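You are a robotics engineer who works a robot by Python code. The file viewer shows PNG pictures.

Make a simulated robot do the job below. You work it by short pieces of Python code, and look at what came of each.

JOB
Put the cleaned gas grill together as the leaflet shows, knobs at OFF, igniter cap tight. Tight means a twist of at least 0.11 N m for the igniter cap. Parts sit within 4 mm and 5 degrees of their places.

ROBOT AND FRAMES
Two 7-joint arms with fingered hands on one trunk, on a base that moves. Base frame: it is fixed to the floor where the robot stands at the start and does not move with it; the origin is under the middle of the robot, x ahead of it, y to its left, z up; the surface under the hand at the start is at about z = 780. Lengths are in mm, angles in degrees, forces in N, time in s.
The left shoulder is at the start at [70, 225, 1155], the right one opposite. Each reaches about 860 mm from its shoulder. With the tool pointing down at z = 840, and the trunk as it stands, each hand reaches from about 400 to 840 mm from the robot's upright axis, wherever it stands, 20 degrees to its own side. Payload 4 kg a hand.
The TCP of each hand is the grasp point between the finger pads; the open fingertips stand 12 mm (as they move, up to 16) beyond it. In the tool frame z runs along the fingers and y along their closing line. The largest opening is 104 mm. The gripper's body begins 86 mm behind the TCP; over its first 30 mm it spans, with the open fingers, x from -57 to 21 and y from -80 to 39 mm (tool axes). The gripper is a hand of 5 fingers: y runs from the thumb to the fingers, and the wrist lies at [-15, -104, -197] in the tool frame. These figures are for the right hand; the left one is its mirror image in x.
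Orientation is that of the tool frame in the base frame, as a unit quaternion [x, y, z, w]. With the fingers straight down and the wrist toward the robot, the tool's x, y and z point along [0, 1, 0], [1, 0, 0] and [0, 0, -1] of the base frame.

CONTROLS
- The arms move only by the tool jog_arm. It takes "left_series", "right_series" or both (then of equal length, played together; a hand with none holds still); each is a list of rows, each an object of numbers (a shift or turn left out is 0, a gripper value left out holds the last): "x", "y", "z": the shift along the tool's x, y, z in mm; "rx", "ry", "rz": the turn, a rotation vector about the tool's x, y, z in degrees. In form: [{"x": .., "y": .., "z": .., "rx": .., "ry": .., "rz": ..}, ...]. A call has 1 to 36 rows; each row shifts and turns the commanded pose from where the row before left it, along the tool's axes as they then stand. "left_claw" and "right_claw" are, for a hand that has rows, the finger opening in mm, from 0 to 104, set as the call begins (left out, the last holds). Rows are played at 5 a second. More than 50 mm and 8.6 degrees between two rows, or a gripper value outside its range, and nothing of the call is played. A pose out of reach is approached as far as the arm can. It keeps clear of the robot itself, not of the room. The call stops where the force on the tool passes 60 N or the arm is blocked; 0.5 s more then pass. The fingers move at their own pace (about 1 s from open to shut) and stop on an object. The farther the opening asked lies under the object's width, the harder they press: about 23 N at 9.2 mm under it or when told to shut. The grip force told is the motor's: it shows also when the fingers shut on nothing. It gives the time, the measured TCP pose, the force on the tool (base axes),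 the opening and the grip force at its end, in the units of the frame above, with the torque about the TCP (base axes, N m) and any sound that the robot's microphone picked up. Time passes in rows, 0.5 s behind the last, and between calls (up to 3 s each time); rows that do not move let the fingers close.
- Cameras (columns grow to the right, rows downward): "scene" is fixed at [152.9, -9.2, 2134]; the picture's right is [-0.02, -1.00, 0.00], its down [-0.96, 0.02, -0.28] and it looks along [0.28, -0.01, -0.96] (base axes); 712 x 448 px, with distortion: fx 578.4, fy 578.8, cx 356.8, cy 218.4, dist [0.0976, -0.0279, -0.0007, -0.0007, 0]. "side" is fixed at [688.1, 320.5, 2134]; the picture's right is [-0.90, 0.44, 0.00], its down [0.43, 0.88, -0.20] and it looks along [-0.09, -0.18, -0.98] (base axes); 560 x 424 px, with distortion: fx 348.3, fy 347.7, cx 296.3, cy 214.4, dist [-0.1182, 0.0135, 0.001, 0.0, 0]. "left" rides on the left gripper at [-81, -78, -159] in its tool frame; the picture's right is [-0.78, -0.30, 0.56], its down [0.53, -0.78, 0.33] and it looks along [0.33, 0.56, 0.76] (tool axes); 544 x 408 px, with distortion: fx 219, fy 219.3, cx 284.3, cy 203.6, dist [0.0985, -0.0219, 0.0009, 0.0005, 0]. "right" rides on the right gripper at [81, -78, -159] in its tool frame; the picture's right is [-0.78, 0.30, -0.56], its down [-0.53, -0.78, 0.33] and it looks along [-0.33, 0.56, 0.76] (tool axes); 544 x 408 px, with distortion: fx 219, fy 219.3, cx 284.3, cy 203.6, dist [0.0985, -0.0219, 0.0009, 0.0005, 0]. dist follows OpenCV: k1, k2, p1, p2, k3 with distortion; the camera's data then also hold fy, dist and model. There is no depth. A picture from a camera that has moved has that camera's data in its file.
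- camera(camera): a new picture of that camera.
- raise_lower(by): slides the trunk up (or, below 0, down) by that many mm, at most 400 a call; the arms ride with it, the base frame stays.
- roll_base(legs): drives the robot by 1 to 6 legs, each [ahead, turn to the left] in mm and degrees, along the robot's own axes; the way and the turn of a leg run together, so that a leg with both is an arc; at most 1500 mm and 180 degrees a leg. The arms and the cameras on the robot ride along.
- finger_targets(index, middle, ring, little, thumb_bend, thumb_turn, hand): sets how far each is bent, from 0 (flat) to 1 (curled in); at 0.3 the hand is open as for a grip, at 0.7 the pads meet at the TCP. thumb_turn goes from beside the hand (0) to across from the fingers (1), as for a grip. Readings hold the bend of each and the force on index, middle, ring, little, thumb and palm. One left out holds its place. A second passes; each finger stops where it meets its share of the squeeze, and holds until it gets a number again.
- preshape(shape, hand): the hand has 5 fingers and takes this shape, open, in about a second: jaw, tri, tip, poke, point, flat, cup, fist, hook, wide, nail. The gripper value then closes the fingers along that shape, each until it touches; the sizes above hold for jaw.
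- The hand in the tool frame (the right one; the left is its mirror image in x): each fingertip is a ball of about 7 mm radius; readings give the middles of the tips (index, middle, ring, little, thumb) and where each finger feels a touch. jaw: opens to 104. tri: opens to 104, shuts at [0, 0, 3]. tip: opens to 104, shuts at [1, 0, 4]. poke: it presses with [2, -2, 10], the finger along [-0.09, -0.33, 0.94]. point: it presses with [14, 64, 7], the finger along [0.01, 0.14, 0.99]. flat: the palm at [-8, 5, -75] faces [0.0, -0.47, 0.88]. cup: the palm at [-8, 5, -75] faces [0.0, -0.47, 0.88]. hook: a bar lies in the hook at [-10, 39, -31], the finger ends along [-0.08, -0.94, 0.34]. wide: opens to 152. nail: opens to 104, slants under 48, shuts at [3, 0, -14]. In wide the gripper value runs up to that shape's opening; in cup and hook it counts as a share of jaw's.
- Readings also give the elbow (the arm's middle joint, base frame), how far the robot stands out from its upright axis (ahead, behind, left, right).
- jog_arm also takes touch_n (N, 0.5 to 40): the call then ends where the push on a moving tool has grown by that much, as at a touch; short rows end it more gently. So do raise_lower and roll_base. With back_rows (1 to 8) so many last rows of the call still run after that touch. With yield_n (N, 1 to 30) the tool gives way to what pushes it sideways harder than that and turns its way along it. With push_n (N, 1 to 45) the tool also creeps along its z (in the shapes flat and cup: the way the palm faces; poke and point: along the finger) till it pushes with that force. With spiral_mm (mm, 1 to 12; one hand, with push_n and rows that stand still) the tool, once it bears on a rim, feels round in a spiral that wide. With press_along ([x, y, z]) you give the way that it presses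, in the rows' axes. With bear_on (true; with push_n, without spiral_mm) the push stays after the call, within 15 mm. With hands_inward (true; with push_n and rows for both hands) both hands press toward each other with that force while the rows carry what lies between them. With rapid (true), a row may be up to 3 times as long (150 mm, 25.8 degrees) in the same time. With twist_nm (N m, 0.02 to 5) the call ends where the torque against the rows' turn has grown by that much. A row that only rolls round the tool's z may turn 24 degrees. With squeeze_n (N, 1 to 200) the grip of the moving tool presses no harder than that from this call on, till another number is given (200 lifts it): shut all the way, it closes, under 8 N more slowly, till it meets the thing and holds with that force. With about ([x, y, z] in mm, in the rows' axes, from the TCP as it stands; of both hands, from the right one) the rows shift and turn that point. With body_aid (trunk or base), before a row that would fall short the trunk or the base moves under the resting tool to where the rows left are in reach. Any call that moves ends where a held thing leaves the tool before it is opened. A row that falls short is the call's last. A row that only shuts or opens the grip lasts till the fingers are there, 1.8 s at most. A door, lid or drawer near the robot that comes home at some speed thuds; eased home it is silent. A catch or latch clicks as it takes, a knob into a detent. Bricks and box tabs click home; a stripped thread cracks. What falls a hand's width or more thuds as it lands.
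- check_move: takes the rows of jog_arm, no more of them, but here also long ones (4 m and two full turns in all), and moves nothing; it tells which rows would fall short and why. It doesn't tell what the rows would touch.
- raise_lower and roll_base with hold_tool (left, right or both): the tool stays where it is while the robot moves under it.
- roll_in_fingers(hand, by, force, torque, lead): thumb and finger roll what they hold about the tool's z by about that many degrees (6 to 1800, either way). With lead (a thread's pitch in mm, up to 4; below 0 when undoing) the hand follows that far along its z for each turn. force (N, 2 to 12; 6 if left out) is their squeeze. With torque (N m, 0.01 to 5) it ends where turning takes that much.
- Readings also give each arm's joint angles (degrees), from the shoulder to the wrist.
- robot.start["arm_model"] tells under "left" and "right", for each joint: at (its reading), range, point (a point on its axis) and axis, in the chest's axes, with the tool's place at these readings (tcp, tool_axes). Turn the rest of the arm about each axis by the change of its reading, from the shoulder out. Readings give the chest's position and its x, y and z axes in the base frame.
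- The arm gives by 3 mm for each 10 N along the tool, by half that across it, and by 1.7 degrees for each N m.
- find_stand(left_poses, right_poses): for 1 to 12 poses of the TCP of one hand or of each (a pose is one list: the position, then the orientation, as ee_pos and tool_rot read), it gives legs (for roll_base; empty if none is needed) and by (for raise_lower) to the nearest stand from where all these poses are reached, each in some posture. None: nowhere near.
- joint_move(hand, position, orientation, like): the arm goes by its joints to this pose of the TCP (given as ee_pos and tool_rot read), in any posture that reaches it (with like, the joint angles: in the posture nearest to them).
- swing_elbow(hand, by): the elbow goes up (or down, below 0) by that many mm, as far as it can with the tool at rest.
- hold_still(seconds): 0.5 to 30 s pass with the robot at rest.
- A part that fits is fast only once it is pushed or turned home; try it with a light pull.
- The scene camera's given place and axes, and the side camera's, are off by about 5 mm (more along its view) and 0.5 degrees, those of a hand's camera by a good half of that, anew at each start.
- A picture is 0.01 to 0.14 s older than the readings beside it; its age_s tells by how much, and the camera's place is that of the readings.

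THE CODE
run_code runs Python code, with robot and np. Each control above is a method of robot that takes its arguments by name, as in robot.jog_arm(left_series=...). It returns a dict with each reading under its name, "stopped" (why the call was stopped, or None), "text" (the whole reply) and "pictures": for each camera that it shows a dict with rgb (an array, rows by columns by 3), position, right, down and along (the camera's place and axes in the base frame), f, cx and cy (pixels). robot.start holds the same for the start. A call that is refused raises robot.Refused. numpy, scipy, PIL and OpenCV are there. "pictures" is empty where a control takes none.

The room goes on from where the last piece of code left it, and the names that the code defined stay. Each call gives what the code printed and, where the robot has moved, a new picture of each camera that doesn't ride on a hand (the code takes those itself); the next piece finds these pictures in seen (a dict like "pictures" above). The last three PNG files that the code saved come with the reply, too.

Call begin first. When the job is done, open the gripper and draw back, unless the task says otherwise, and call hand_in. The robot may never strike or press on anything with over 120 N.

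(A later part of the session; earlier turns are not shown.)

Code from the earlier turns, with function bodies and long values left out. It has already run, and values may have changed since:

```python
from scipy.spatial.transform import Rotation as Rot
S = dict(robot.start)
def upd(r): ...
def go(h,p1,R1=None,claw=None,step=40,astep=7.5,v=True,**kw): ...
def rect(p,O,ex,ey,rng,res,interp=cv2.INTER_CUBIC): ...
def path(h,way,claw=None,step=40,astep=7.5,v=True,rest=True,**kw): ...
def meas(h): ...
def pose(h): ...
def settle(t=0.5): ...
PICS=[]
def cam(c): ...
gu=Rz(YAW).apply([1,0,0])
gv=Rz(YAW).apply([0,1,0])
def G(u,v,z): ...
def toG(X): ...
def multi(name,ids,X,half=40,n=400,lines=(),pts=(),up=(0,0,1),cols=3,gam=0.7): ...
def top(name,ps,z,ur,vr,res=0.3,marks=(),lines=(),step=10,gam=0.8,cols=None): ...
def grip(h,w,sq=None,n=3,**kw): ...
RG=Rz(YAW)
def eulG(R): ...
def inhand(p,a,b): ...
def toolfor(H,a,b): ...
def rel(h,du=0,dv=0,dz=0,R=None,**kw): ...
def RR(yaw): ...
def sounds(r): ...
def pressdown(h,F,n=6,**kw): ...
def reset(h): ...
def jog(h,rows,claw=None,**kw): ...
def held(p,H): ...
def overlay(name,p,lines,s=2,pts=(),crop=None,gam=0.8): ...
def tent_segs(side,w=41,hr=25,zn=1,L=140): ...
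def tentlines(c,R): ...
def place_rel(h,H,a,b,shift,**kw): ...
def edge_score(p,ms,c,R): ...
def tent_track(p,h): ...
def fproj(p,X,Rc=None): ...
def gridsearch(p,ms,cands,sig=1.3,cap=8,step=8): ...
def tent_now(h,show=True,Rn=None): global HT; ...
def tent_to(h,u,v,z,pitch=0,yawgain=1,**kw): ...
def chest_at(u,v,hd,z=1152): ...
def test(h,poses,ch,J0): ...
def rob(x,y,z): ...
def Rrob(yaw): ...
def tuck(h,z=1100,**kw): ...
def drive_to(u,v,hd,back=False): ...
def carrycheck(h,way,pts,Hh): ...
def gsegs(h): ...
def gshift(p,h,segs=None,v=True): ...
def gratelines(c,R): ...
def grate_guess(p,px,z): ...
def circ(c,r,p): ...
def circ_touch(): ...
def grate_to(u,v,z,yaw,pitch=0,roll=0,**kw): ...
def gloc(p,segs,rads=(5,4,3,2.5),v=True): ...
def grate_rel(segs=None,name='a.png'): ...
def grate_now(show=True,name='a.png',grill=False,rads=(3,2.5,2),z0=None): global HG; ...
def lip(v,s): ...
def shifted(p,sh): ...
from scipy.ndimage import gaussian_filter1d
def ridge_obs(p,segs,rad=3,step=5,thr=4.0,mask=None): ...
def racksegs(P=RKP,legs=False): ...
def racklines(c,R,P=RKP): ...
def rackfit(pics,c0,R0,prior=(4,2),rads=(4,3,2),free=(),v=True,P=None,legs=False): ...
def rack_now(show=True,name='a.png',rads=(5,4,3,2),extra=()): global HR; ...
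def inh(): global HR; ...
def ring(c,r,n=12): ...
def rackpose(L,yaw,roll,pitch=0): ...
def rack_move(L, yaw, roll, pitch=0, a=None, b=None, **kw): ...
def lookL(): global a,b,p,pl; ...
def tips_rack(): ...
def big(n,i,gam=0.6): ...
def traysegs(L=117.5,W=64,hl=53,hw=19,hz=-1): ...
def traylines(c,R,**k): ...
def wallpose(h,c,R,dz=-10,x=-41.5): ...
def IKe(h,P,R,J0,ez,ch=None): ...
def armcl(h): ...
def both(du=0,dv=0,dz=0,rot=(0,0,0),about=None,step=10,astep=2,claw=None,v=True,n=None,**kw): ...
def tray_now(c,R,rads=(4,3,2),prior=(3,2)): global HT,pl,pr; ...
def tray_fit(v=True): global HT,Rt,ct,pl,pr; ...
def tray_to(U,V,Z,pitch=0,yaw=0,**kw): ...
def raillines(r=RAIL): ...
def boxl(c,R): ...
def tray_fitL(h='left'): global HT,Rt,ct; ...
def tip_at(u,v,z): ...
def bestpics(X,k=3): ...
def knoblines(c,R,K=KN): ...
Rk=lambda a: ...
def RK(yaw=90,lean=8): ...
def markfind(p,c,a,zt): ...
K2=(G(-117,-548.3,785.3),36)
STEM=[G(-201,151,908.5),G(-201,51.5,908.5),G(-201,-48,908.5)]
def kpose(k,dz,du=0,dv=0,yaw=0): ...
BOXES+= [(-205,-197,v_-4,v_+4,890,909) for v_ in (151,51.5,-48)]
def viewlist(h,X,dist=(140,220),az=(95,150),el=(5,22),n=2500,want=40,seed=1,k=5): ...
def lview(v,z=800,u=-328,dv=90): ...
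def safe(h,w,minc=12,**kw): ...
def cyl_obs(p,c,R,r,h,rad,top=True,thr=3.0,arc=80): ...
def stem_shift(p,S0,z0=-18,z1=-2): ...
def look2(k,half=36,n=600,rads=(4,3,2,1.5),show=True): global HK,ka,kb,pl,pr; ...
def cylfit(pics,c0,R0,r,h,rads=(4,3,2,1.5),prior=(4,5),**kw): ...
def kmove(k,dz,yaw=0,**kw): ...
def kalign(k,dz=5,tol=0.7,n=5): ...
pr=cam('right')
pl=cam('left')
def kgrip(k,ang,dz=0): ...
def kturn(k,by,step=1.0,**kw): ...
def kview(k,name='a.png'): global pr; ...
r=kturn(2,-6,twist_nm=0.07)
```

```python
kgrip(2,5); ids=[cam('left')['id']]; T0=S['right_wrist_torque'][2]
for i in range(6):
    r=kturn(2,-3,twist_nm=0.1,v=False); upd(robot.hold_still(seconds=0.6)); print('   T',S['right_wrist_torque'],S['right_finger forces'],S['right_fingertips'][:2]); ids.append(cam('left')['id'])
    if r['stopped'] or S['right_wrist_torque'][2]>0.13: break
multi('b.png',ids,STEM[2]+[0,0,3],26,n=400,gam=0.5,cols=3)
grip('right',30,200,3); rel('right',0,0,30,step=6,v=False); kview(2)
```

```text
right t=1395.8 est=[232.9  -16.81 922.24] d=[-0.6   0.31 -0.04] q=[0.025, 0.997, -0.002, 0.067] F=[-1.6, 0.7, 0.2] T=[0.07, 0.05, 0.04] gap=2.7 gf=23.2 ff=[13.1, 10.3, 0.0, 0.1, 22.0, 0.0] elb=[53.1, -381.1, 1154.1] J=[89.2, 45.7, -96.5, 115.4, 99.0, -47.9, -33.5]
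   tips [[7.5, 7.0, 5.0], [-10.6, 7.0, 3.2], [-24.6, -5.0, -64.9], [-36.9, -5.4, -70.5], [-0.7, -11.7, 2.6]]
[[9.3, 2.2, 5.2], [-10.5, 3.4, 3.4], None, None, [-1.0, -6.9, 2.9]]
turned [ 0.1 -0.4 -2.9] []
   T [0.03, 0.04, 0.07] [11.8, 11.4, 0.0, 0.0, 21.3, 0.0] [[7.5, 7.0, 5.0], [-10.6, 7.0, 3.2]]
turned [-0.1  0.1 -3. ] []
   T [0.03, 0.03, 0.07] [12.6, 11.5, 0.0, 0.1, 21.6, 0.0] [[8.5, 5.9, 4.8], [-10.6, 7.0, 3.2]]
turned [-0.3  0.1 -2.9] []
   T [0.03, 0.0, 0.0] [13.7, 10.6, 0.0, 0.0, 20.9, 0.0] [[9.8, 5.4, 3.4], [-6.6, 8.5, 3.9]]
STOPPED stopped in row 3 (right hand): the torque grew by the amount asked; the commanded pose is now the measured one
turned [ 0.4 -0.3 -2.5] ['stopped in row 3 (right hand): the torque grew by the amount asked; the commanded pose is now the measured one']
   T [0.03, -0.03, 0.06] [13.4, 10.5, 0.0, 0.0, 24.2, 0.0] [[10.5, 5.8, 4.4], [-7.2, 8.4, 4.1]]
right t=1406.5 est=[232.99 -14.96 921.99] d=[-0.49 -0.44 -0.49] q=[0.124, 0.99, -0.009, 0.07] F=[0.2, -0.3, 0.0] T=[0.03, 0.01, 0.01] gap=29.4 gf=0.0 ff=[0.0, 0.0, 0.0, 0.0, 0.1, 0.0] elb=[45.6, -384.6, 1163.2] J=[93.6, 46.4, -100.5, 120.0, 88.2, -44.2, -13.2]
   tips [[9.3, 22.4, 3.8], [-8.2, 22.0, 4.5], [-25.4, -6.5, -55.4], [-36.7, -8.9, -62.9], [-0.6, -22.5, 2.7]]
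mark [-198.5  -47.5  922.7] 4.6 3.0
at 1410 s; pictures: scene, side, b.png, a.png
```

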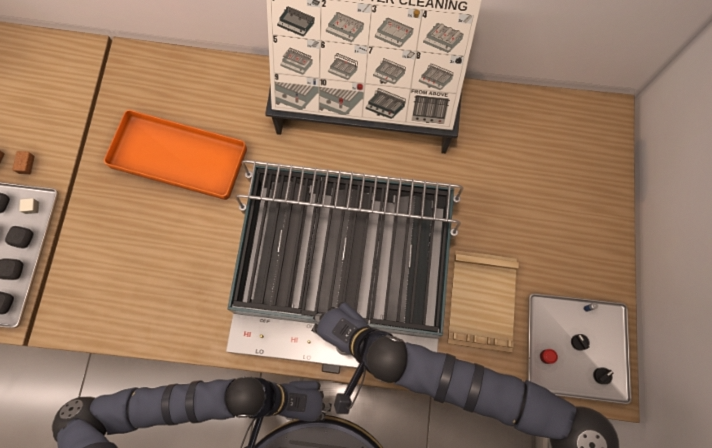

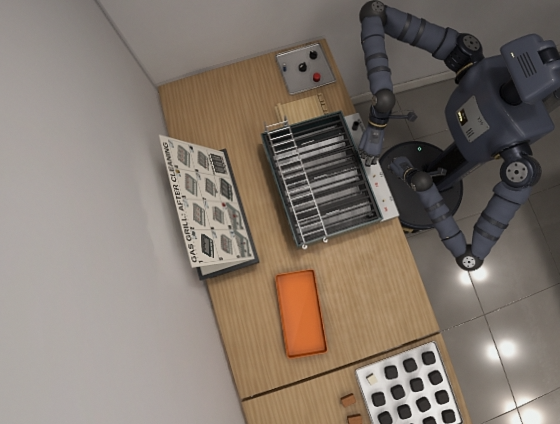

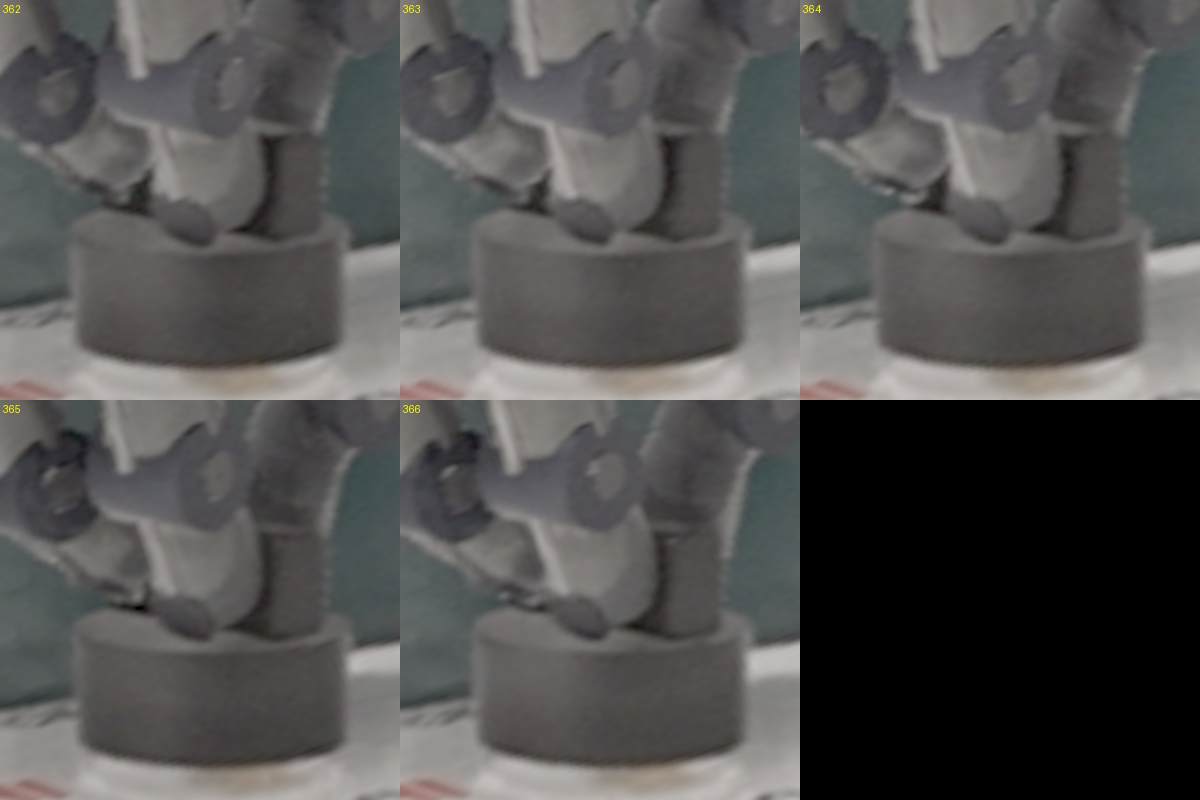

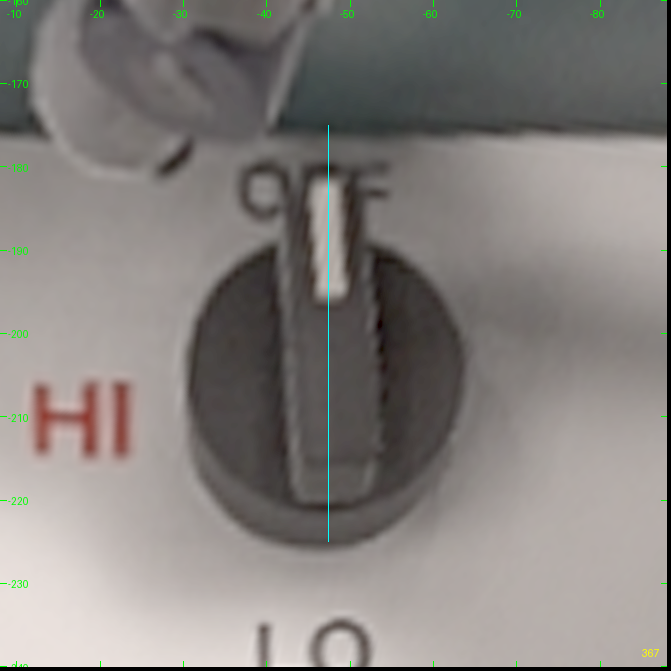

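```python
def ridge_angle(p,c,zt=922.7):
    best=[]
    for a in np.arange(-14,14.01,0.25):
        im=rect(p,np.array([c[0],c[1],zt]),Rk(a).apply([1,0,0]),Rk(a).apply([0,1,0]),(-14,14.5,-8,8),0.2).astype(float).mean(2); im=np.sqrt(im)
        g=np.gradient(gaussian_filter1d(im,1,axis=0),axis=0); g=np.clip(g,-np.percentile(abs(g),85),np.percentile(abs(g),85)); best.append(((g.mean(1)**2).sum(),a))
    s=np.array(best); w=np.clip(s[:,0]-0.9*s[:,0].max(),0,None); return round(float(w@s[:,1]/w.sum()),1)
for i in (358,361,367): print(i,ridge_angle(PICS[i],markfind(PICS[i],STEM[2],0,922.7)[0]))
print('knob1 on tray',[ridge_angle(PICS[i],markfind(PICS[i],G(-95,-483.7,0),0,814.6)[0],814.6) for i in (326,327,328)])
def kview(k,name='a.png'):
    global pr
    go('right',STEM[k]+gu*11+gv*43+[0,0,67],RR(60),step=15,astep=6,v=False); pr=cam('right'); c_,a_,w_=markfind(pr,STEM[k],0,922.7); v_=toG(STEM[k])[1]; an=ridge_angle(pr,c_)
    print('mark',toG(c_).round(1),round(a_,1),'ridge angle',an); top(name,[pr],922.7,(-240,-160),(v_-40,v_+40),res=0.12,lines=[[(-225,toG(c_)[1]),(-175,toG(c_)[1])]],gam=0.5); return an
kgrip(2,3); r=kturn(2,-8,step=4,twist_nm=0.18,rest=False); jog('right',[{'z':0}]*2,claw=30); settle(); rel('right',0,0,30,step=6,v=False); kview(2)
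```

```text
358 6.3
361 5.4
367 3.1
knob1 on tray [3.6, 3.1, 3.1]
right t=1416.9 est=[233.82 -17.32 922.52] d=[1.88 0.12 0.78] q=[0.041, 0.997, -0.001, 0.067] F=[0.5, 0.6, -0.1] T=[0.04, 0.01, -0.01] gap=1.4 gf=22.8 ff=[12.7, 10.4, 0.0, 0.0, 21.6, 0.0] elb=[52.8, -383.8, 1155.6] J=[91.3, 46.0, -97.9, 115.7, 99.3, -46.9, -31.5]
   tips [[7.7, 7.7, 4.8], [-7.3, 9.0, 4.2], [-25.2, -6.4, -63.8], [-35.6, -6.3, -70.0], [1.4, -10.5, 3.5]]
[[8.2, 4.1, 5.0], [-6.5, 4.3, 3.4], None, None, [1.0, -5.5, 3.8]]
right t=1417.7 est=[233.77 -17.4  922.52] d=[0.83 1.1  0.38] q=[0.112, 0.991, -0.008, 0.067] F=[0.5, 1.7, -0.6] T=[0.08, -0.04, 0.05] gap=0.9 gf=22.7 ff=[10.8, 13.4, 0.1, 0.1, 22.9, 0.1] elb=[46.0, -381.8, 1158.2] J=[92.7, 46.5, -99.5, 118.9, 90.5, -44.8, -16.9]
turned [-0.3 -0.  -8.2] []
mark [-197.8  -48.2  922.7] 3.6 ridge angle 2.8
at 1424 s; pictures: scene, side, a.png
```

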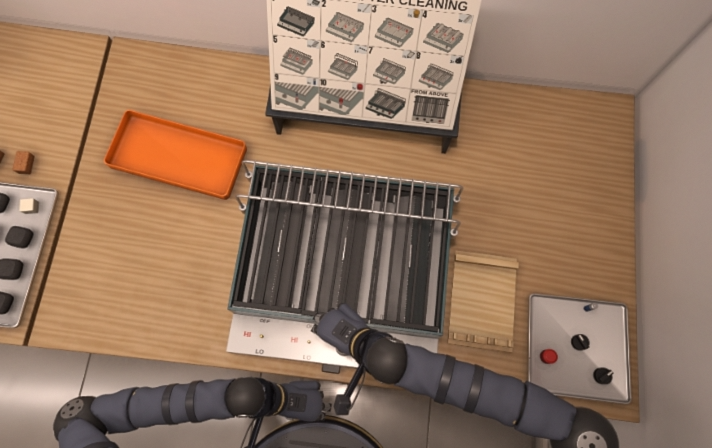

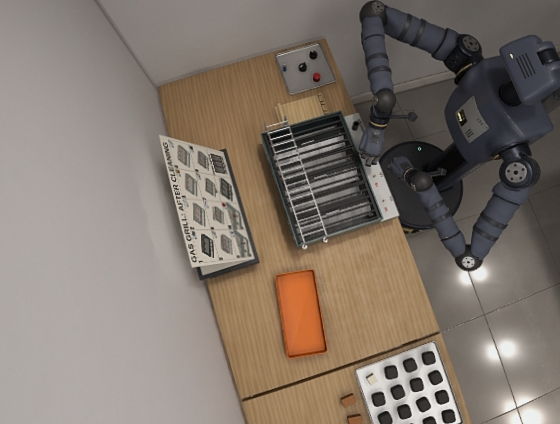

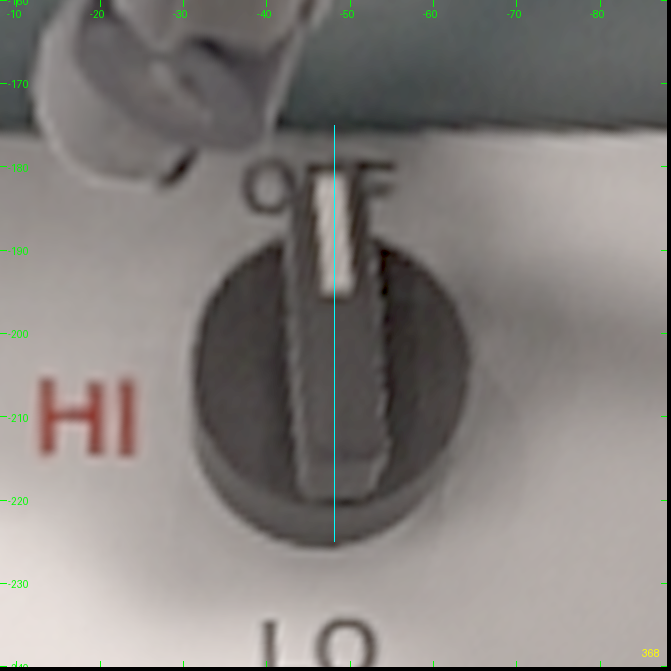

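```python
kgrip(2,3); r=kturn(2,-13,step=2.2,twist_nm=0.15,rest=False); jog('right',[{'z':0}]*2,claw=32); settle(); rel('right',0,0,30,step=6,v=False); kview(2)
```

```text
right t=1430.4 est=[233.21 -16.54 921.63] d=[ 0.69  0.74 -0.63] q=[0.045, 0.996, -0.005, 0.071] F=[0.2, 0.3, 0.8] T=[0.03, -0.03, -0.02] gap=3.8 gf=22.8 ff=[12.8, 10.2, 0.0, 0.0, 22.1, 0.0] elb=[49.0, -379.9, 1156.7] J=[91.0, 45.7, -98.0, 116.3, 97.3, -46.5, -29.7]
   tips [[10.0, 6.5, 3.8], [-10.1, 5.9, 2.9], [-25.3, -6.1, -63.8], [-37.4, -7.0, -69.3], [0.1, -13.4, 1.6]]
[[9.8, 3.3, 3.8], [-10.1, 2.1, 3.6], None, None, [-0.2, -7.9, 2.5]]
right t=1432.3 est=[233.31 -16.55 921.63] d=[ 1.89 -0.05 -0.53] q=[0.155, 0.985, -0.008, 0.073] F=[1.4, 2.4, -0.4] T=[0.02, -0.03, 0.04] gap=2.5 gf=23.0 ff=[9.8, 14.5, 0.0, 0.0, 21.2, 0.0] elb=[46.3, -384.0, 1162.9] J=[93.7, 46.7, -101.2, 121.3, 83.2, -43.3, -6.5]
turned [  0.5  -0.4 -12.7] []
mark [-199.6  -49.1  922.7] 0.6 ridge angle 1.0
at 1438 s; pictures: scene, side, a.png
```

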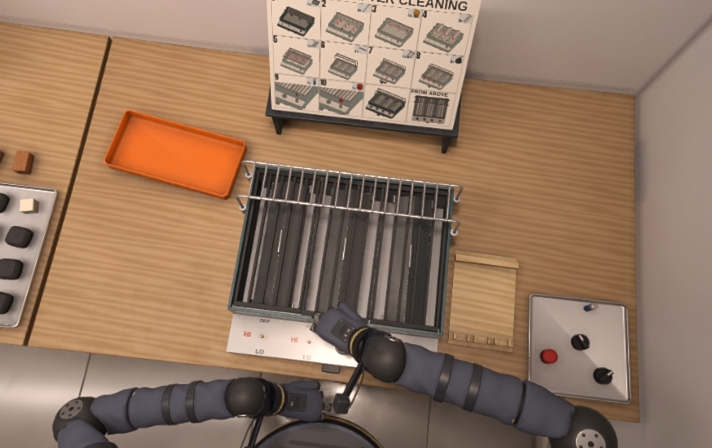

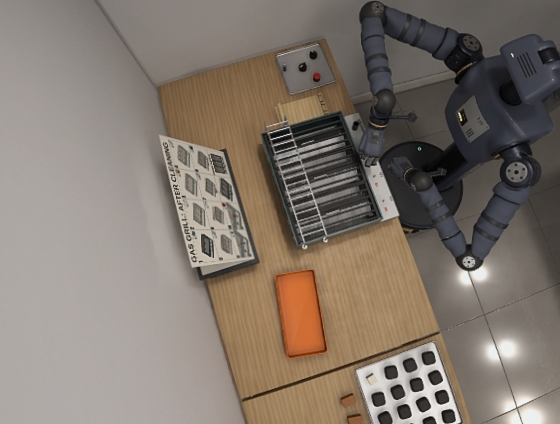

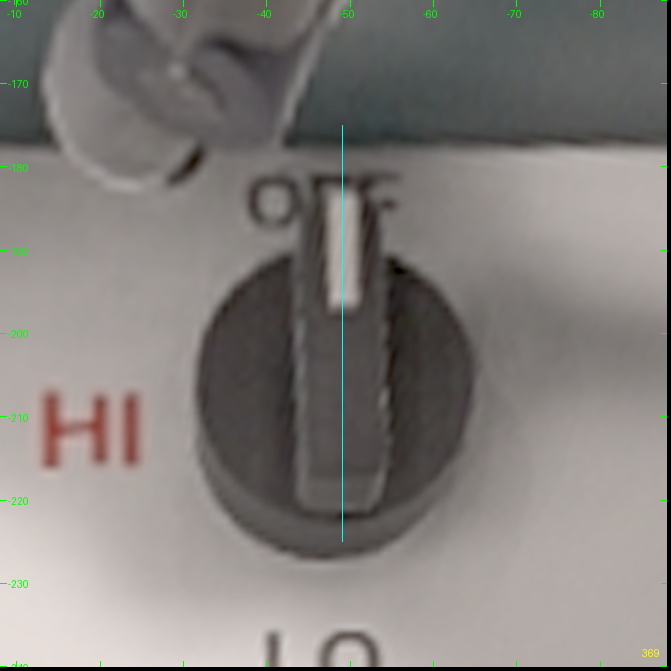

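```python
BOXES.append((-220,-182,-67,-29,890,924))
def pick_ridge(c,ang,R,zs,show=None):
    "c: knob axis, zs: height of the surface it stands on"
    global pr
    P=np.array([c[0],c[1],zs+50.0]); go('right',P,R,step=10,astep=6,claw=24,v=False); pr=cam('right')
    c2,a2,w_=markfind(pr,c,ang,zs+29); print('seen',toG(c2).round(1),round(a2,1),round(w_,1),'expected',toG(c).round(1),ang)
    if show: overlay(show,pr,knoblines(np.array([c[0],c[1],zs]),Rk(ang)),s=5,crop=(200,170,400,330),gam=0.5)
    if np.linalg.norm((c2-c)[:2])<3.5 and 2.5<w_<4: c=(c+c2)/2
    P=np.array([c[0],c[1],zs+36.0]); go('right',P,R,step=5,claw=17,v=False,touch_n=4)
    r=rel('right',0,0,-13,step=1.5,touch_n=2.5,v=False); print('touch at',toG(pose('right')[0]).round(1),bool(r['stopped']))
    rel('right',0,0,1.0,step=1,v=False); grip('right',0,200,4); print(S['right_touch']); pr=cam('right')
    return inhand(pr,np.array([c[0],c[1],zs]),Rk(ang))
SPOT=G(-212,-385,782)
w=[(G(-215,-100,1010),RR(40)),(G(-200,-330,1000),RR(0)),(G(-130,-530,900),RR(-45)),(K2[0]+[0,0,65],RR(-54))]
if safe('right',w):
    H2=pick_ridge(K2[0],36,RR(-54),785.3,'a.png')
    rel('right',0,0,12,step=3); pr=cam('right'); a,b=held(pr,H2); multi('b.png',[pr['id']],a+[0,0,15],35,n=600,lines=knoblines(a,b),gam=0.45,up=gu)
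```

```text
right t=1444.8 est=[ 247.39 -524.16  850.19] d=[ 0.01 -0.04 -0.09] q=[0.97, 0.243, 0.001, -0.002] F=[-0.6, 1.0, 1.0] T=[0.03, -0.02, 0.03] gap=33.3 gf=0.1 ff=[0.1, 0.1, 0.0, 0.0, 0.0, 0.0] elb=[-107.4, -453.0, 1151.1] J=[88.7, 76.2, -108.3, 90.7, 50.0, -61.3, 85.1]
seen [-116.2 -549.9  814.3] 36.4 3.2 expected [-117.  -548.3  785.3] 36
STOPPED stopped in row 9 (right hand): the force on the tool changed by as much as was asked; the commanded pose now lies on the row's line, as far along as the tool got
touch at [-117.5 -549.1  810.5] True
right t=1454.2 est=[ 246.26 -525.13  811.05] d=[-1.56 -0.67 -0.45] q=[0.97, 0.244, 0.002, -0.001] F=[0.1, 0.5, 0.0] T=[-0.01, -0.04, 0.02] gap=5.0 gf=23.2 ff=[9.1, 12.8, 0.1, 0.0, 22.2, 0.0] elb=[-97.2, -450.4, 1143.0] J=[83.7, 74.2, -109.1, 88.0, 47.4, -56.9, 89.1]
   tips [[7.3, 8.9, 3.3], [-6.2, 7.5, 4.4], [-24.4, -5.7, -64.9], [-37.0, -5.7, -69.9], [1.1, -9.3, 1.5]]
[[8.8, 5.2, 3.2], [-5.6, 3.9, 3.1], None, None, [1.6, -5.9, 3.0]]
right t=1455.9 est=[ 246.41 -525.12  822.88] d=[ 0.49  0.02 -0.38] q=[0.97, 0.244, 0.002, -0.001] F=[0.5, -0.4, 0.0] T=[0.01, 0.0, 0.0] gap=5.2 gf=23.5 ff=[9.7, 11.9, 0.0, 0.0, 21.8, 0.1] elb=[-101.7, -452.0, 1141.4] J=[84.7, 74.9, -108.3, 89.0, 48.1, -58.3, 87.8]
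at 1456 s; pictures: scene, side, a.png, b.png
```

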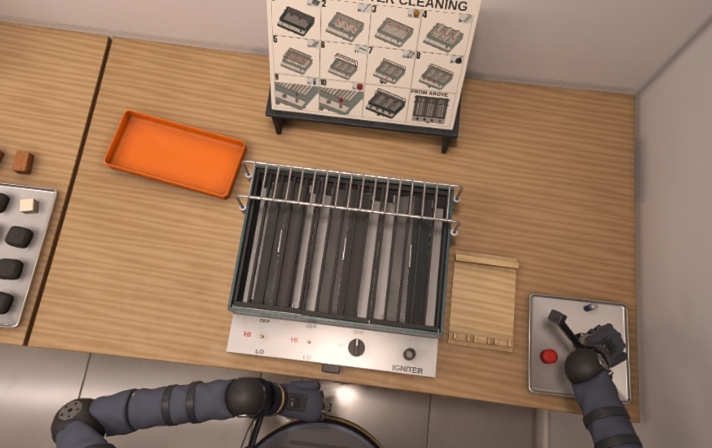

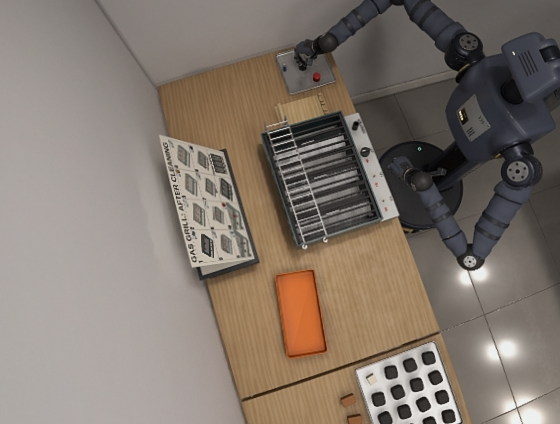

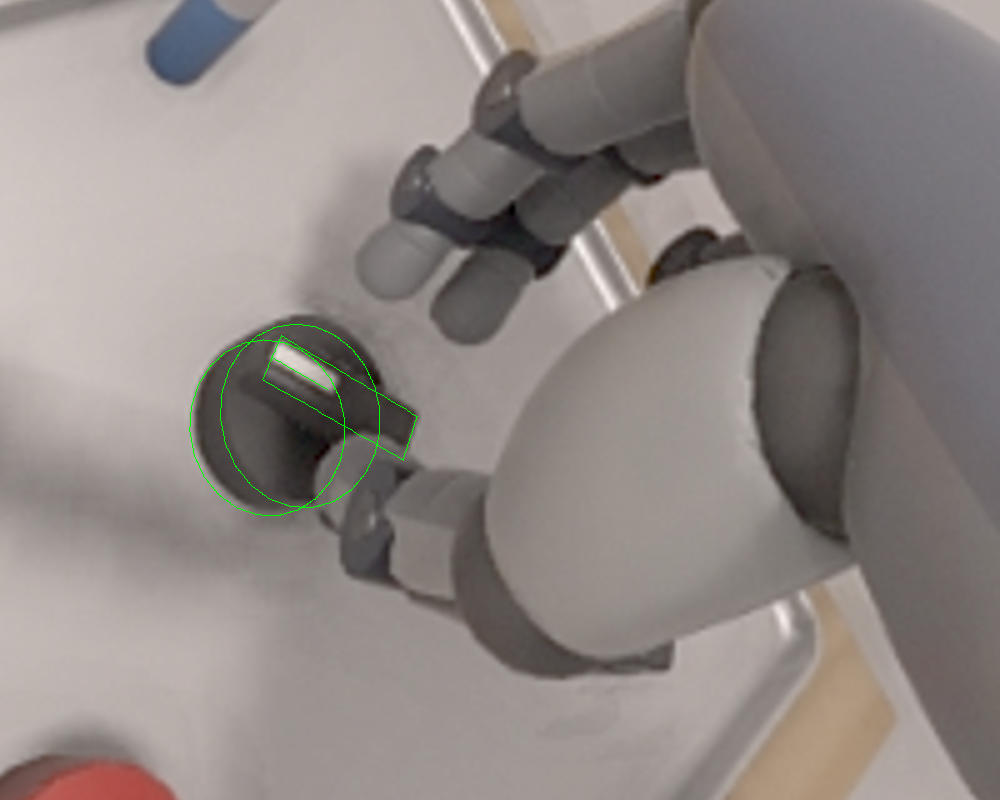

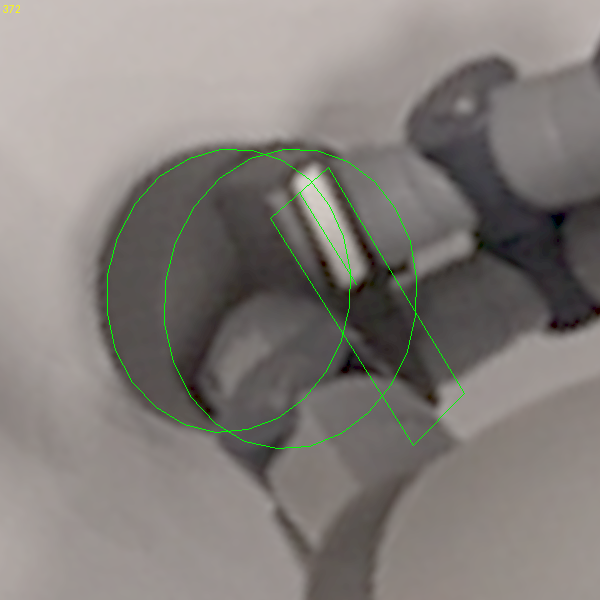

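```python
def setdown(Hh,ang,spot=SPOT):
    r=go('right',*toolfor(Hh,spot+[0,0,8],Rk(ang)),step=6,v=False,touch_n=4)
    r=rel('right',0,0,-13,step=1.5,touch_n=2.5,v=False); print('down at',toG(held(dict(P=pose('right')[0],R=pose('right')[1]),Hh)[0]).round(1),bool(r['stopped']))
    r=grip('right',24,200,3); print(sounds(r)); rel('right',0,0,45,step=8,v=False)
w=[(pose('right')[0]+[0,0,45],RR(-54)),toolfor(H2,SPOT+[0,0,60],Rk(10))]
if safe('right',w,v=False):
    setdown(H2,10); pr=cam('right'); c2,a2,w_=markfind(pr,SPOT,10,811); print(toG(c2),a2,w_)
    w=[(SPOT+[0,0,110],RR(-30)),(SPOT+[0,0,110],RR(40)),(SPOT+[0,0,90],RK(90+a2))]
    if safe('right',w,astep=8):
        pr=cam('right'); c3,a3,w_=markfind(pr,c2,a2,811); print(toG(c3),a3,w_); overlay('a.png',pr,knoblines(np.array([c2[0],c2[1],782]),Rk(a2)),s=5,crop=(170,170,370,330),gam=0.5)
```

```text
STOPPED stopped in row 9 (right hand): the force on the tool changed by as much as was asked; the commanded pose now lies on the row's line, as far along as the tool got
down at [-211.8 -385.1  780.2] True
right t=1467.1 est=[ 174.65 -348.93  805.9 ] d=[ 0.65  0.43 -0.5 ] q=[1.0, 0.02, -0.002, 0.002] F=[0.2, 0.2, 0.3] T=[-0.01, 0.01, 0.0] gap=26.1 gf=0.2 ff=[0.0, 0.0, 0.0, 0.0, 0.0, 0.1] elb=[-56.0, -435.9, 1121.3] J=[75.6, 66.1, -103.9, 116.2, 45.9, -95.9, 137.4]
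   tips [[9.4, 18.0, 4.6], [-8.6, 19.2, 4.1], [-24.5, -7.8, -54.7], [-37.4, -7.9, -62.5], [0.1, -20.0, 2.2]]
[]
[-211.71 -383.19  811.  ] 6.245303073580817 3.251351351351352
right t=1475.0 est=[ 176.59 -348.95  871.22] d=[ 0.61  0.25 -0.52] q=[0.014, 0.998, -0.003, 0.069] F=[-0.4, -1.3, 0.2] T=[0.0, 0.03, 0.04] gap=26.1 gf=0.1 ff=[0.0, 0.0, 0.1, 0.0, 0.0, 0.0] elb=[-142.4, -455.9, 1142.9] J=[76.2, 81.6, -90.3, 94.0, 125.7, -69.1, -98.5]
[-212.34 -382.97  811.  ] 7.340287292742801 3.261627906976744
at 1475 s; pictures: scene, side, a.png
```

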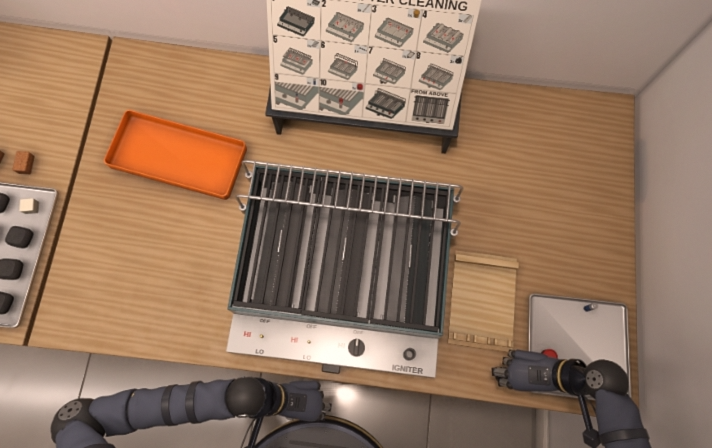

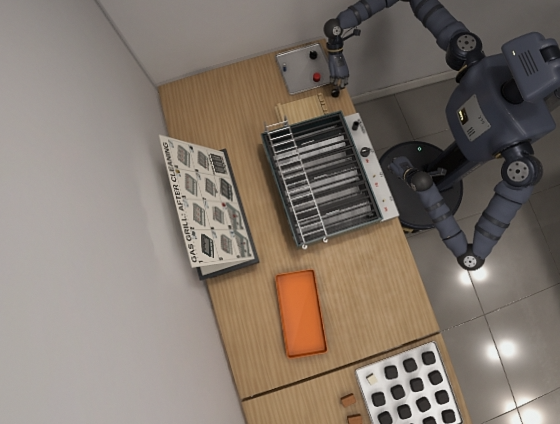

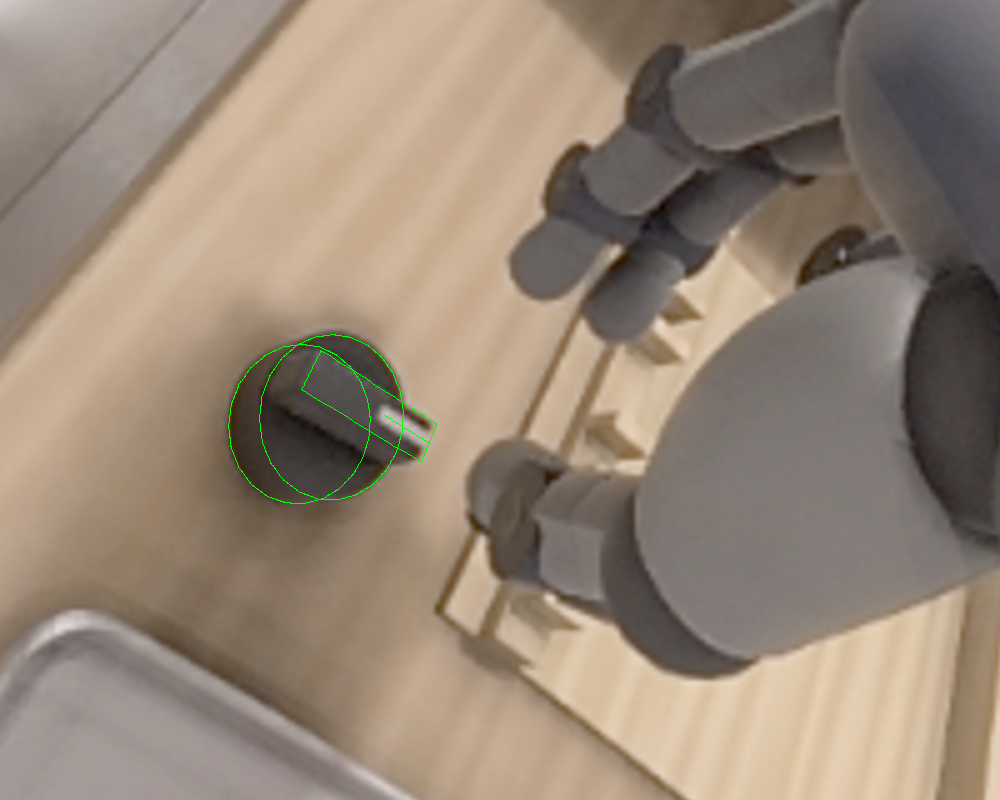

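```python
HK=pick_ridge(c3,7,RK(97),781.5); HK=(HK[0]+np.array([0,-1.0,0]),HK[1])
rel('right',0,0,15,step=4,v=False)
def to_stem(k):
    w=[(G(-225,-370,960),RK(90)),(G(-228,-300,1000),RK(90)),(G(-225,toG(STEM[k])[1]-30,995),RK(90)),kpose(k,22)]
    return safe('right',w,v=False)
safe('left',[lview(51.5,u=-332,z=806)],v=False)
if to_stem(1): look2(1,rads=(5,4,3,2,1.5)); print(S['right_touch'])
```

```text
seen [-212.2 -382.4  810.5] 6.3 3.2 expected [-212.3 -383.   811. ] 7
touch at [-212.3 -382.6  805. ] False
right t=1483.6 est=[ 175.83 -346.87  805.99] d=[-0.53  1.97  1.61] q=[0.011, 0.998, -0.001, 0.068] F=[-0.3, -1.0, 4.9] T=[0.03, 0.04, 0.02] gap=5.3 gf=22.8 ff=[14.9, 11.2, 0.0, 0.1, 23.4, 0.0] elb=[-124.6, -452.0, 1128.3] J=[68.7, 78.1, -92.2, 89.9, 126.9, -62.3, -105.3]
   tips [[8.6, 8.2, 2.9], [-12.7, 5.6, 2.8], [-24.9, -6.0, -63.4], [-36.5, -5.8, -69.9], [-0.2, -12.4, 3.0]]
[[9.9, 5.7, 5.1], [-11.7, 1.9, 2.6], None, None, [-0.2, -8.7, 2.6]]
cyl [-198.8   51.5  930.6] [-0.9 -5.7  0.1] n [29, 53] med 0.12 nuis [ 0.  -0.4 -0.1 -0.1]
  stem offsets 0.5 1.4 knob - stem [ 2.2  0.  22.1] tilt [-0.9 -5.7  0.1]
[[8.6, 4.0, 4.4], [-9.2, 3.3, 1.4], None, None, [-1.1, -6.5, 2.6]]
at 1493 s; pictures: scene, side, a.png, b.png
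```

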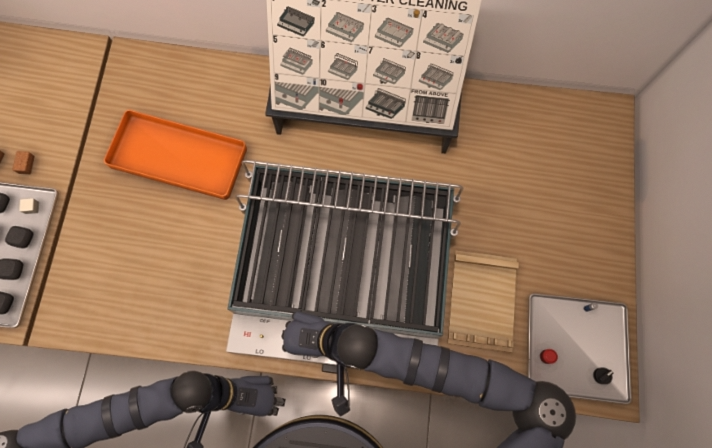

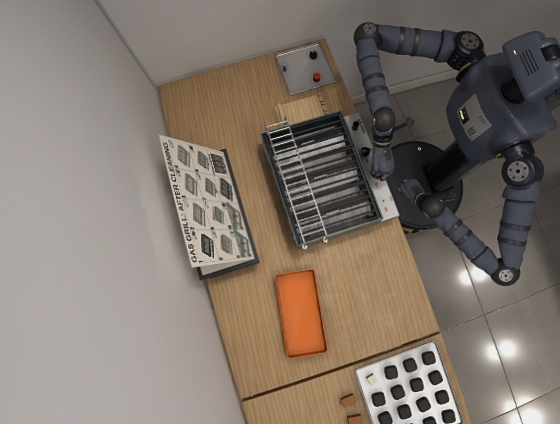

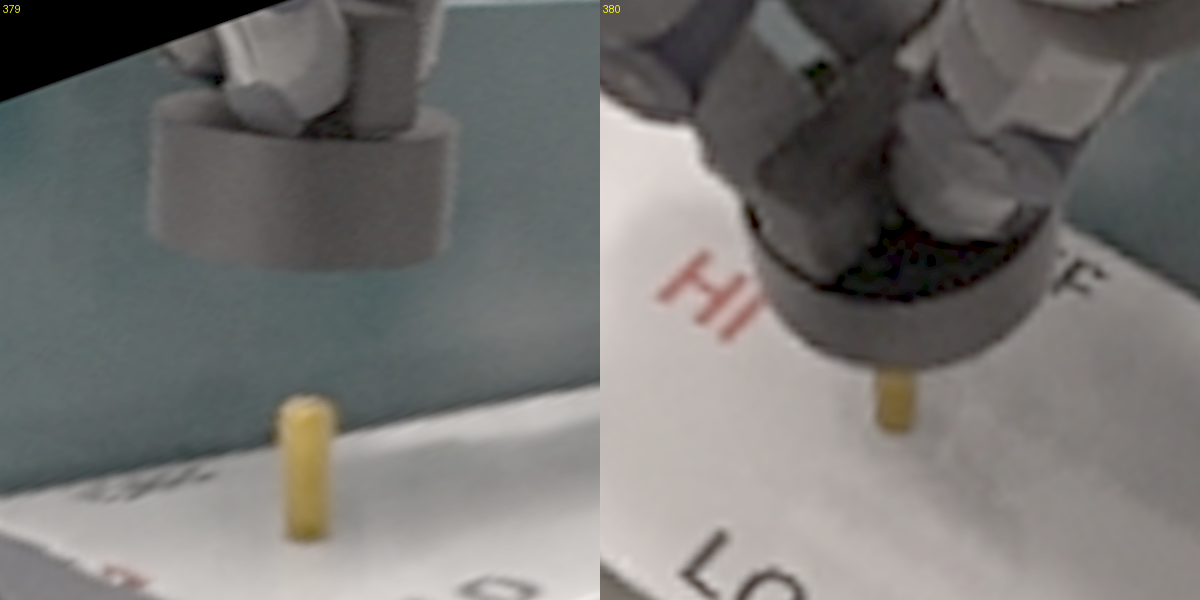

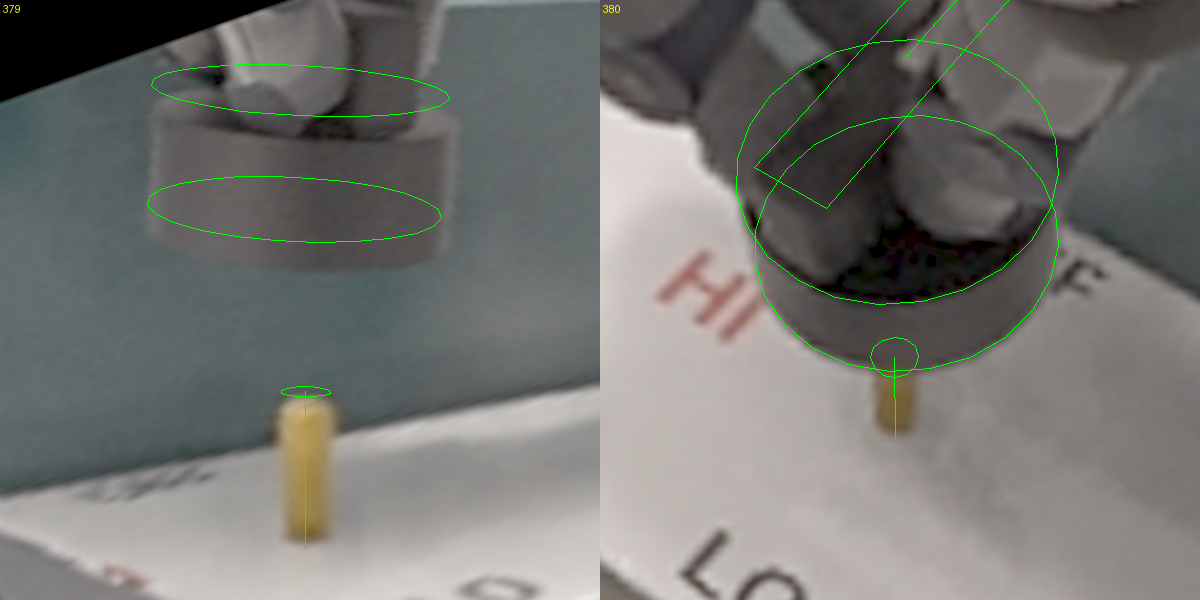

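```python
a,b=held(pr,HK); HK=inhand(pr,a+[0,0,-3.0]-gv*0.7-gu*1.5,Rot.from_euler('z',3,degrees=True)*b)
look2(1,rads=(3,2,1.5),show=False)
kmove(1,7,v=False); look2(1,rads=(3,2,1.5,1.5),half=30)
def kpush(k):
    z0=pose('right')[0][2]-(ka[2]-STEM[k][2]); r=rel('right',0,0,-25,step=2,touch_n=3); print(sounds(r),'depth',z0-pose('right')[0][2])
    pl=cam('left'); pr=cam('right'); multi('c.png',[pl['id'],pr['id']],STEM[k],32,n=600,gam=0.5); return r
if kalign(1,dz=6): kpush(1)
```

```text
cyl [-198.8   51.9  927.4] [ 0.1 -5.1  3. ] n [48, 55] med 0.19 nuis [-0.   2.4 -0.1 -0.3]
  stem offsets 0.5 1.4 knob - stem [ 2.2  0.4 18.9] tilt [ 0.1 -5.1  3. ]
cyl [-199.3   50.5  916.5] [-0.  -0.2  0. ] n [48, 55] med 0.24 nuis [-0.   1.  -0.1 -0.1]
  stem offsets 0.6 0.0 knob - stem [ 1.7 -1.   8. ] tilt [-0.  -0.2  0. ]
cyl [-202.7   50.9  914.6] [-1.4  3.4 -0. ] n [50, 54] med 0.17 nuis [-0.   1.5 -0.   0. ]
  stem offsets 0.6 0.0 knob - stem [-1.7 -0.6  6.1] tilt [-1.4  3.4 -0. ]
cyl [-199.7   51.9  914.4] [ 0.9 -1.2  0. ] n [50, 55] med 0.21 nuis [ 0.  -0.  -0.   0.1]
  stem offsets 0.5 0.0 knob - stem [1.3 0.4 5.9] tilt [ 0.9 -1.2  0. ]
cyl [-201.1   51.7  914.6] [ 0.2 -0.4 -0. ] n [52, 54] med 0.26 nuis [ 0.  -0.2 -0.1  0.1]
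  stem offsets 0.6 0.0 knob - stem [-0.1  0.2  6.1] tilt [ 0.2 -0.4 -0. ]
STOPPED stopped in row 13 (right hand): the force on the tool changed by as much as was asked; the commanded pose now lies on the row's line, as far along as the tool got
right t=1503.2 est=[244.53  83.18 920.4 ] d=[ 0.87 -0.08  0.  ] q=[0.095, 0.994, -0.001, 0.047] F=[2.8, -0.2, 2.2] T=[-0.01, 0.03, 0.01] gap=3.9 gf=23.2 ff=[9.6, 14.4, 0.0, 0.0, 22.5, 0.0] elb=[112.8, -310.4, 1133.5] J=[84.3, 29.3, -92.0, 110.5, 82.8, -49.6, -7.4]
   err [ 0.   0.  -4.1]
['heard: snap', "stopped in row 13 (right hand): the force on the tool changed by as much as was asked; the commanded pose now lies on the row's line, as far along as the tool got"] depth 14.838717258641623
at 1503 s; pictures: scene, side, a.png, b.png, c.png
```

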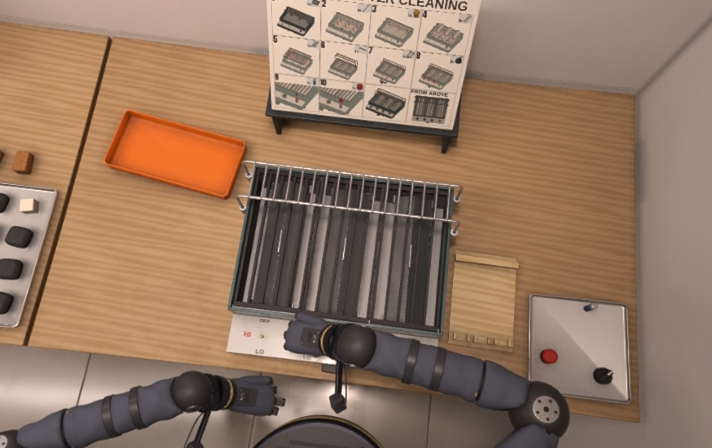

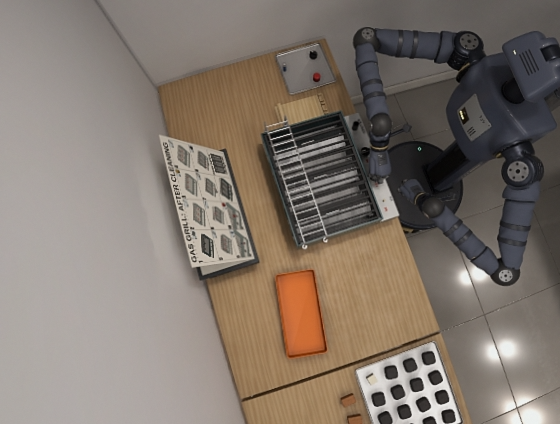

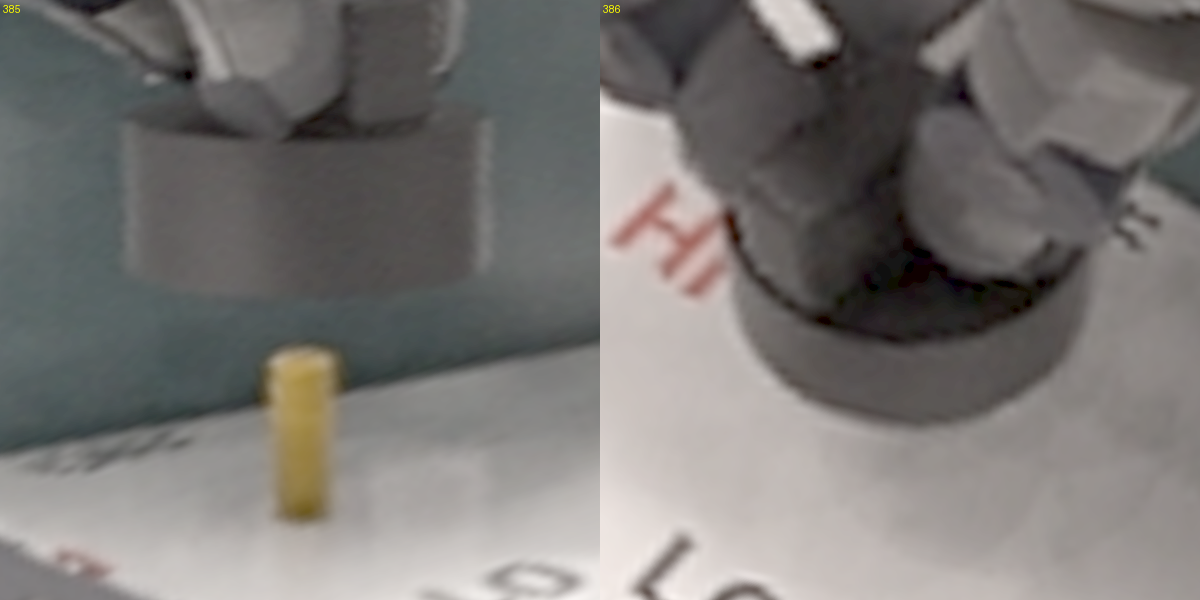

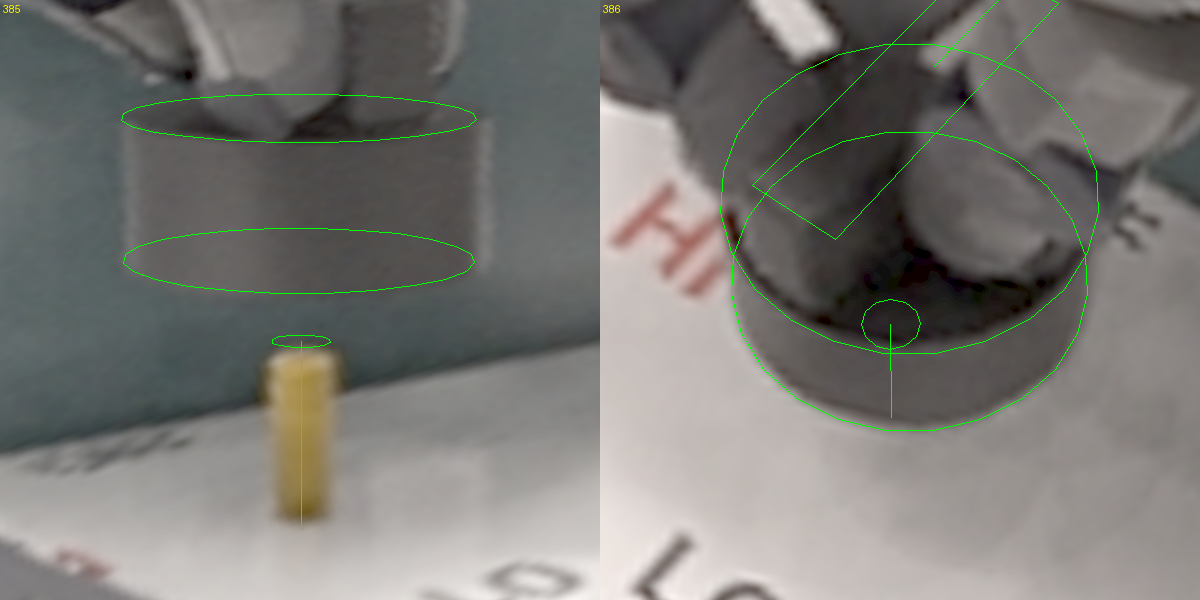

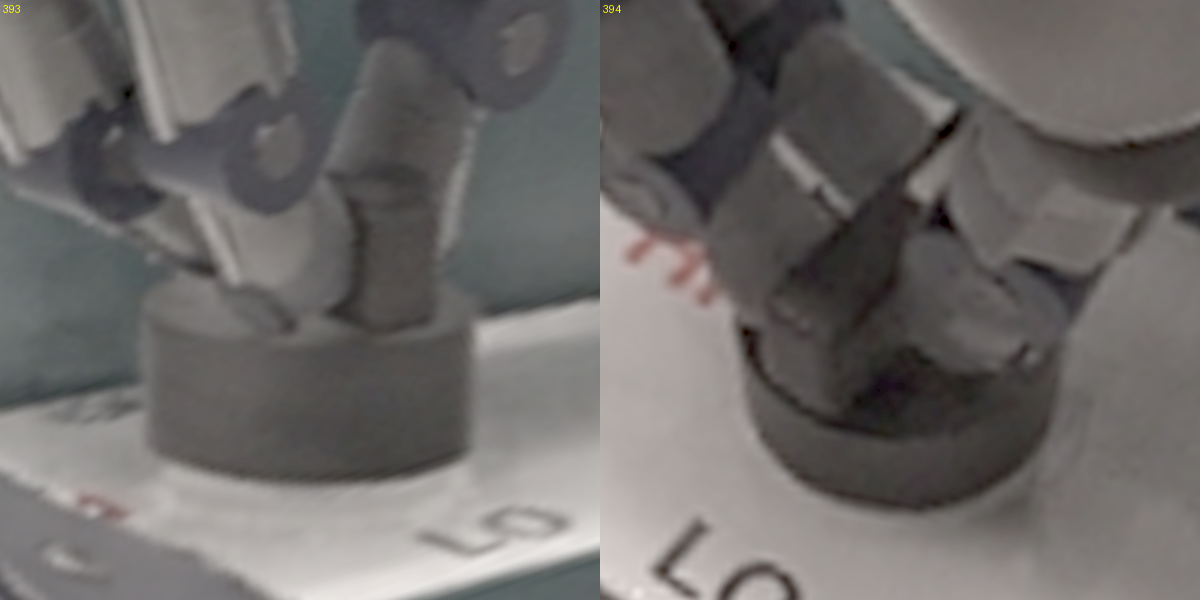

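```python
i0=cam('left')['id']; pressdown('right',10,n=6); i1=cam('left')['id']; reset('right')
rel('right',0,0,2,step=2,v=False); grip('right',26,200,3); rel('right',0,0,30,step=6,v=False); i2=cam('left')['id']
multi('b.png',[i0,i1,i2],STEM[1]-[0,0,5],26,n=420,gam=0.5,lines=[ring(STEM[1]-[0,0,14.5],17.8,24)]); an=kview(1)
```

```text
right t=1504.7 est=[245.12  83.54 917.01] d=[ 0.18 -0.24  3.19] q=[0.095, 0.994, 0.0, 0.048] F=[2.2, -1.7, 10.8] T=[-0.05, 0.08, -0.02] gap=4.0 gf=23.1 ff=[12.2, 13.8, 0.0, 0.1, 29.0, 0.1] elb=[115.1, -308.9, 1134.0] J=[84.2, 29.2, -91.9, 110.5, 82.6, -49.5, -7.4]
[]
right t=1508.6 est=[245.12  83.54 919.01] d=[ 0.38 -0.54  1.19] q=[0.094, 0.995, -0.001, 0.046] F=[0.4, 0.0, 0.6] T=[-0.02, -0.02, 0.0] gap=27.1 gf=0.1 ff=[0.0, 0.1, 0.0, 0.0, 0.0, 0.1] elb=[112.0, -310.0, 1133.6] J=[84.2, 29.2, -91.8, 110.4, 82.8, -49.7, -7.5]
   tips [[7.6, 19.6, 3.9], [-9.6, 19.6, 4.5], [-24.6, -7.0, -54.7], [-36.2, -8.2, -61.3], [0.4, -20.7, 3.1]]
mark [-199.7   50.5  922.7] -3.2 ridge angle -2.4
at 1512 s; pictures: scene, side, b.png, a.png
```

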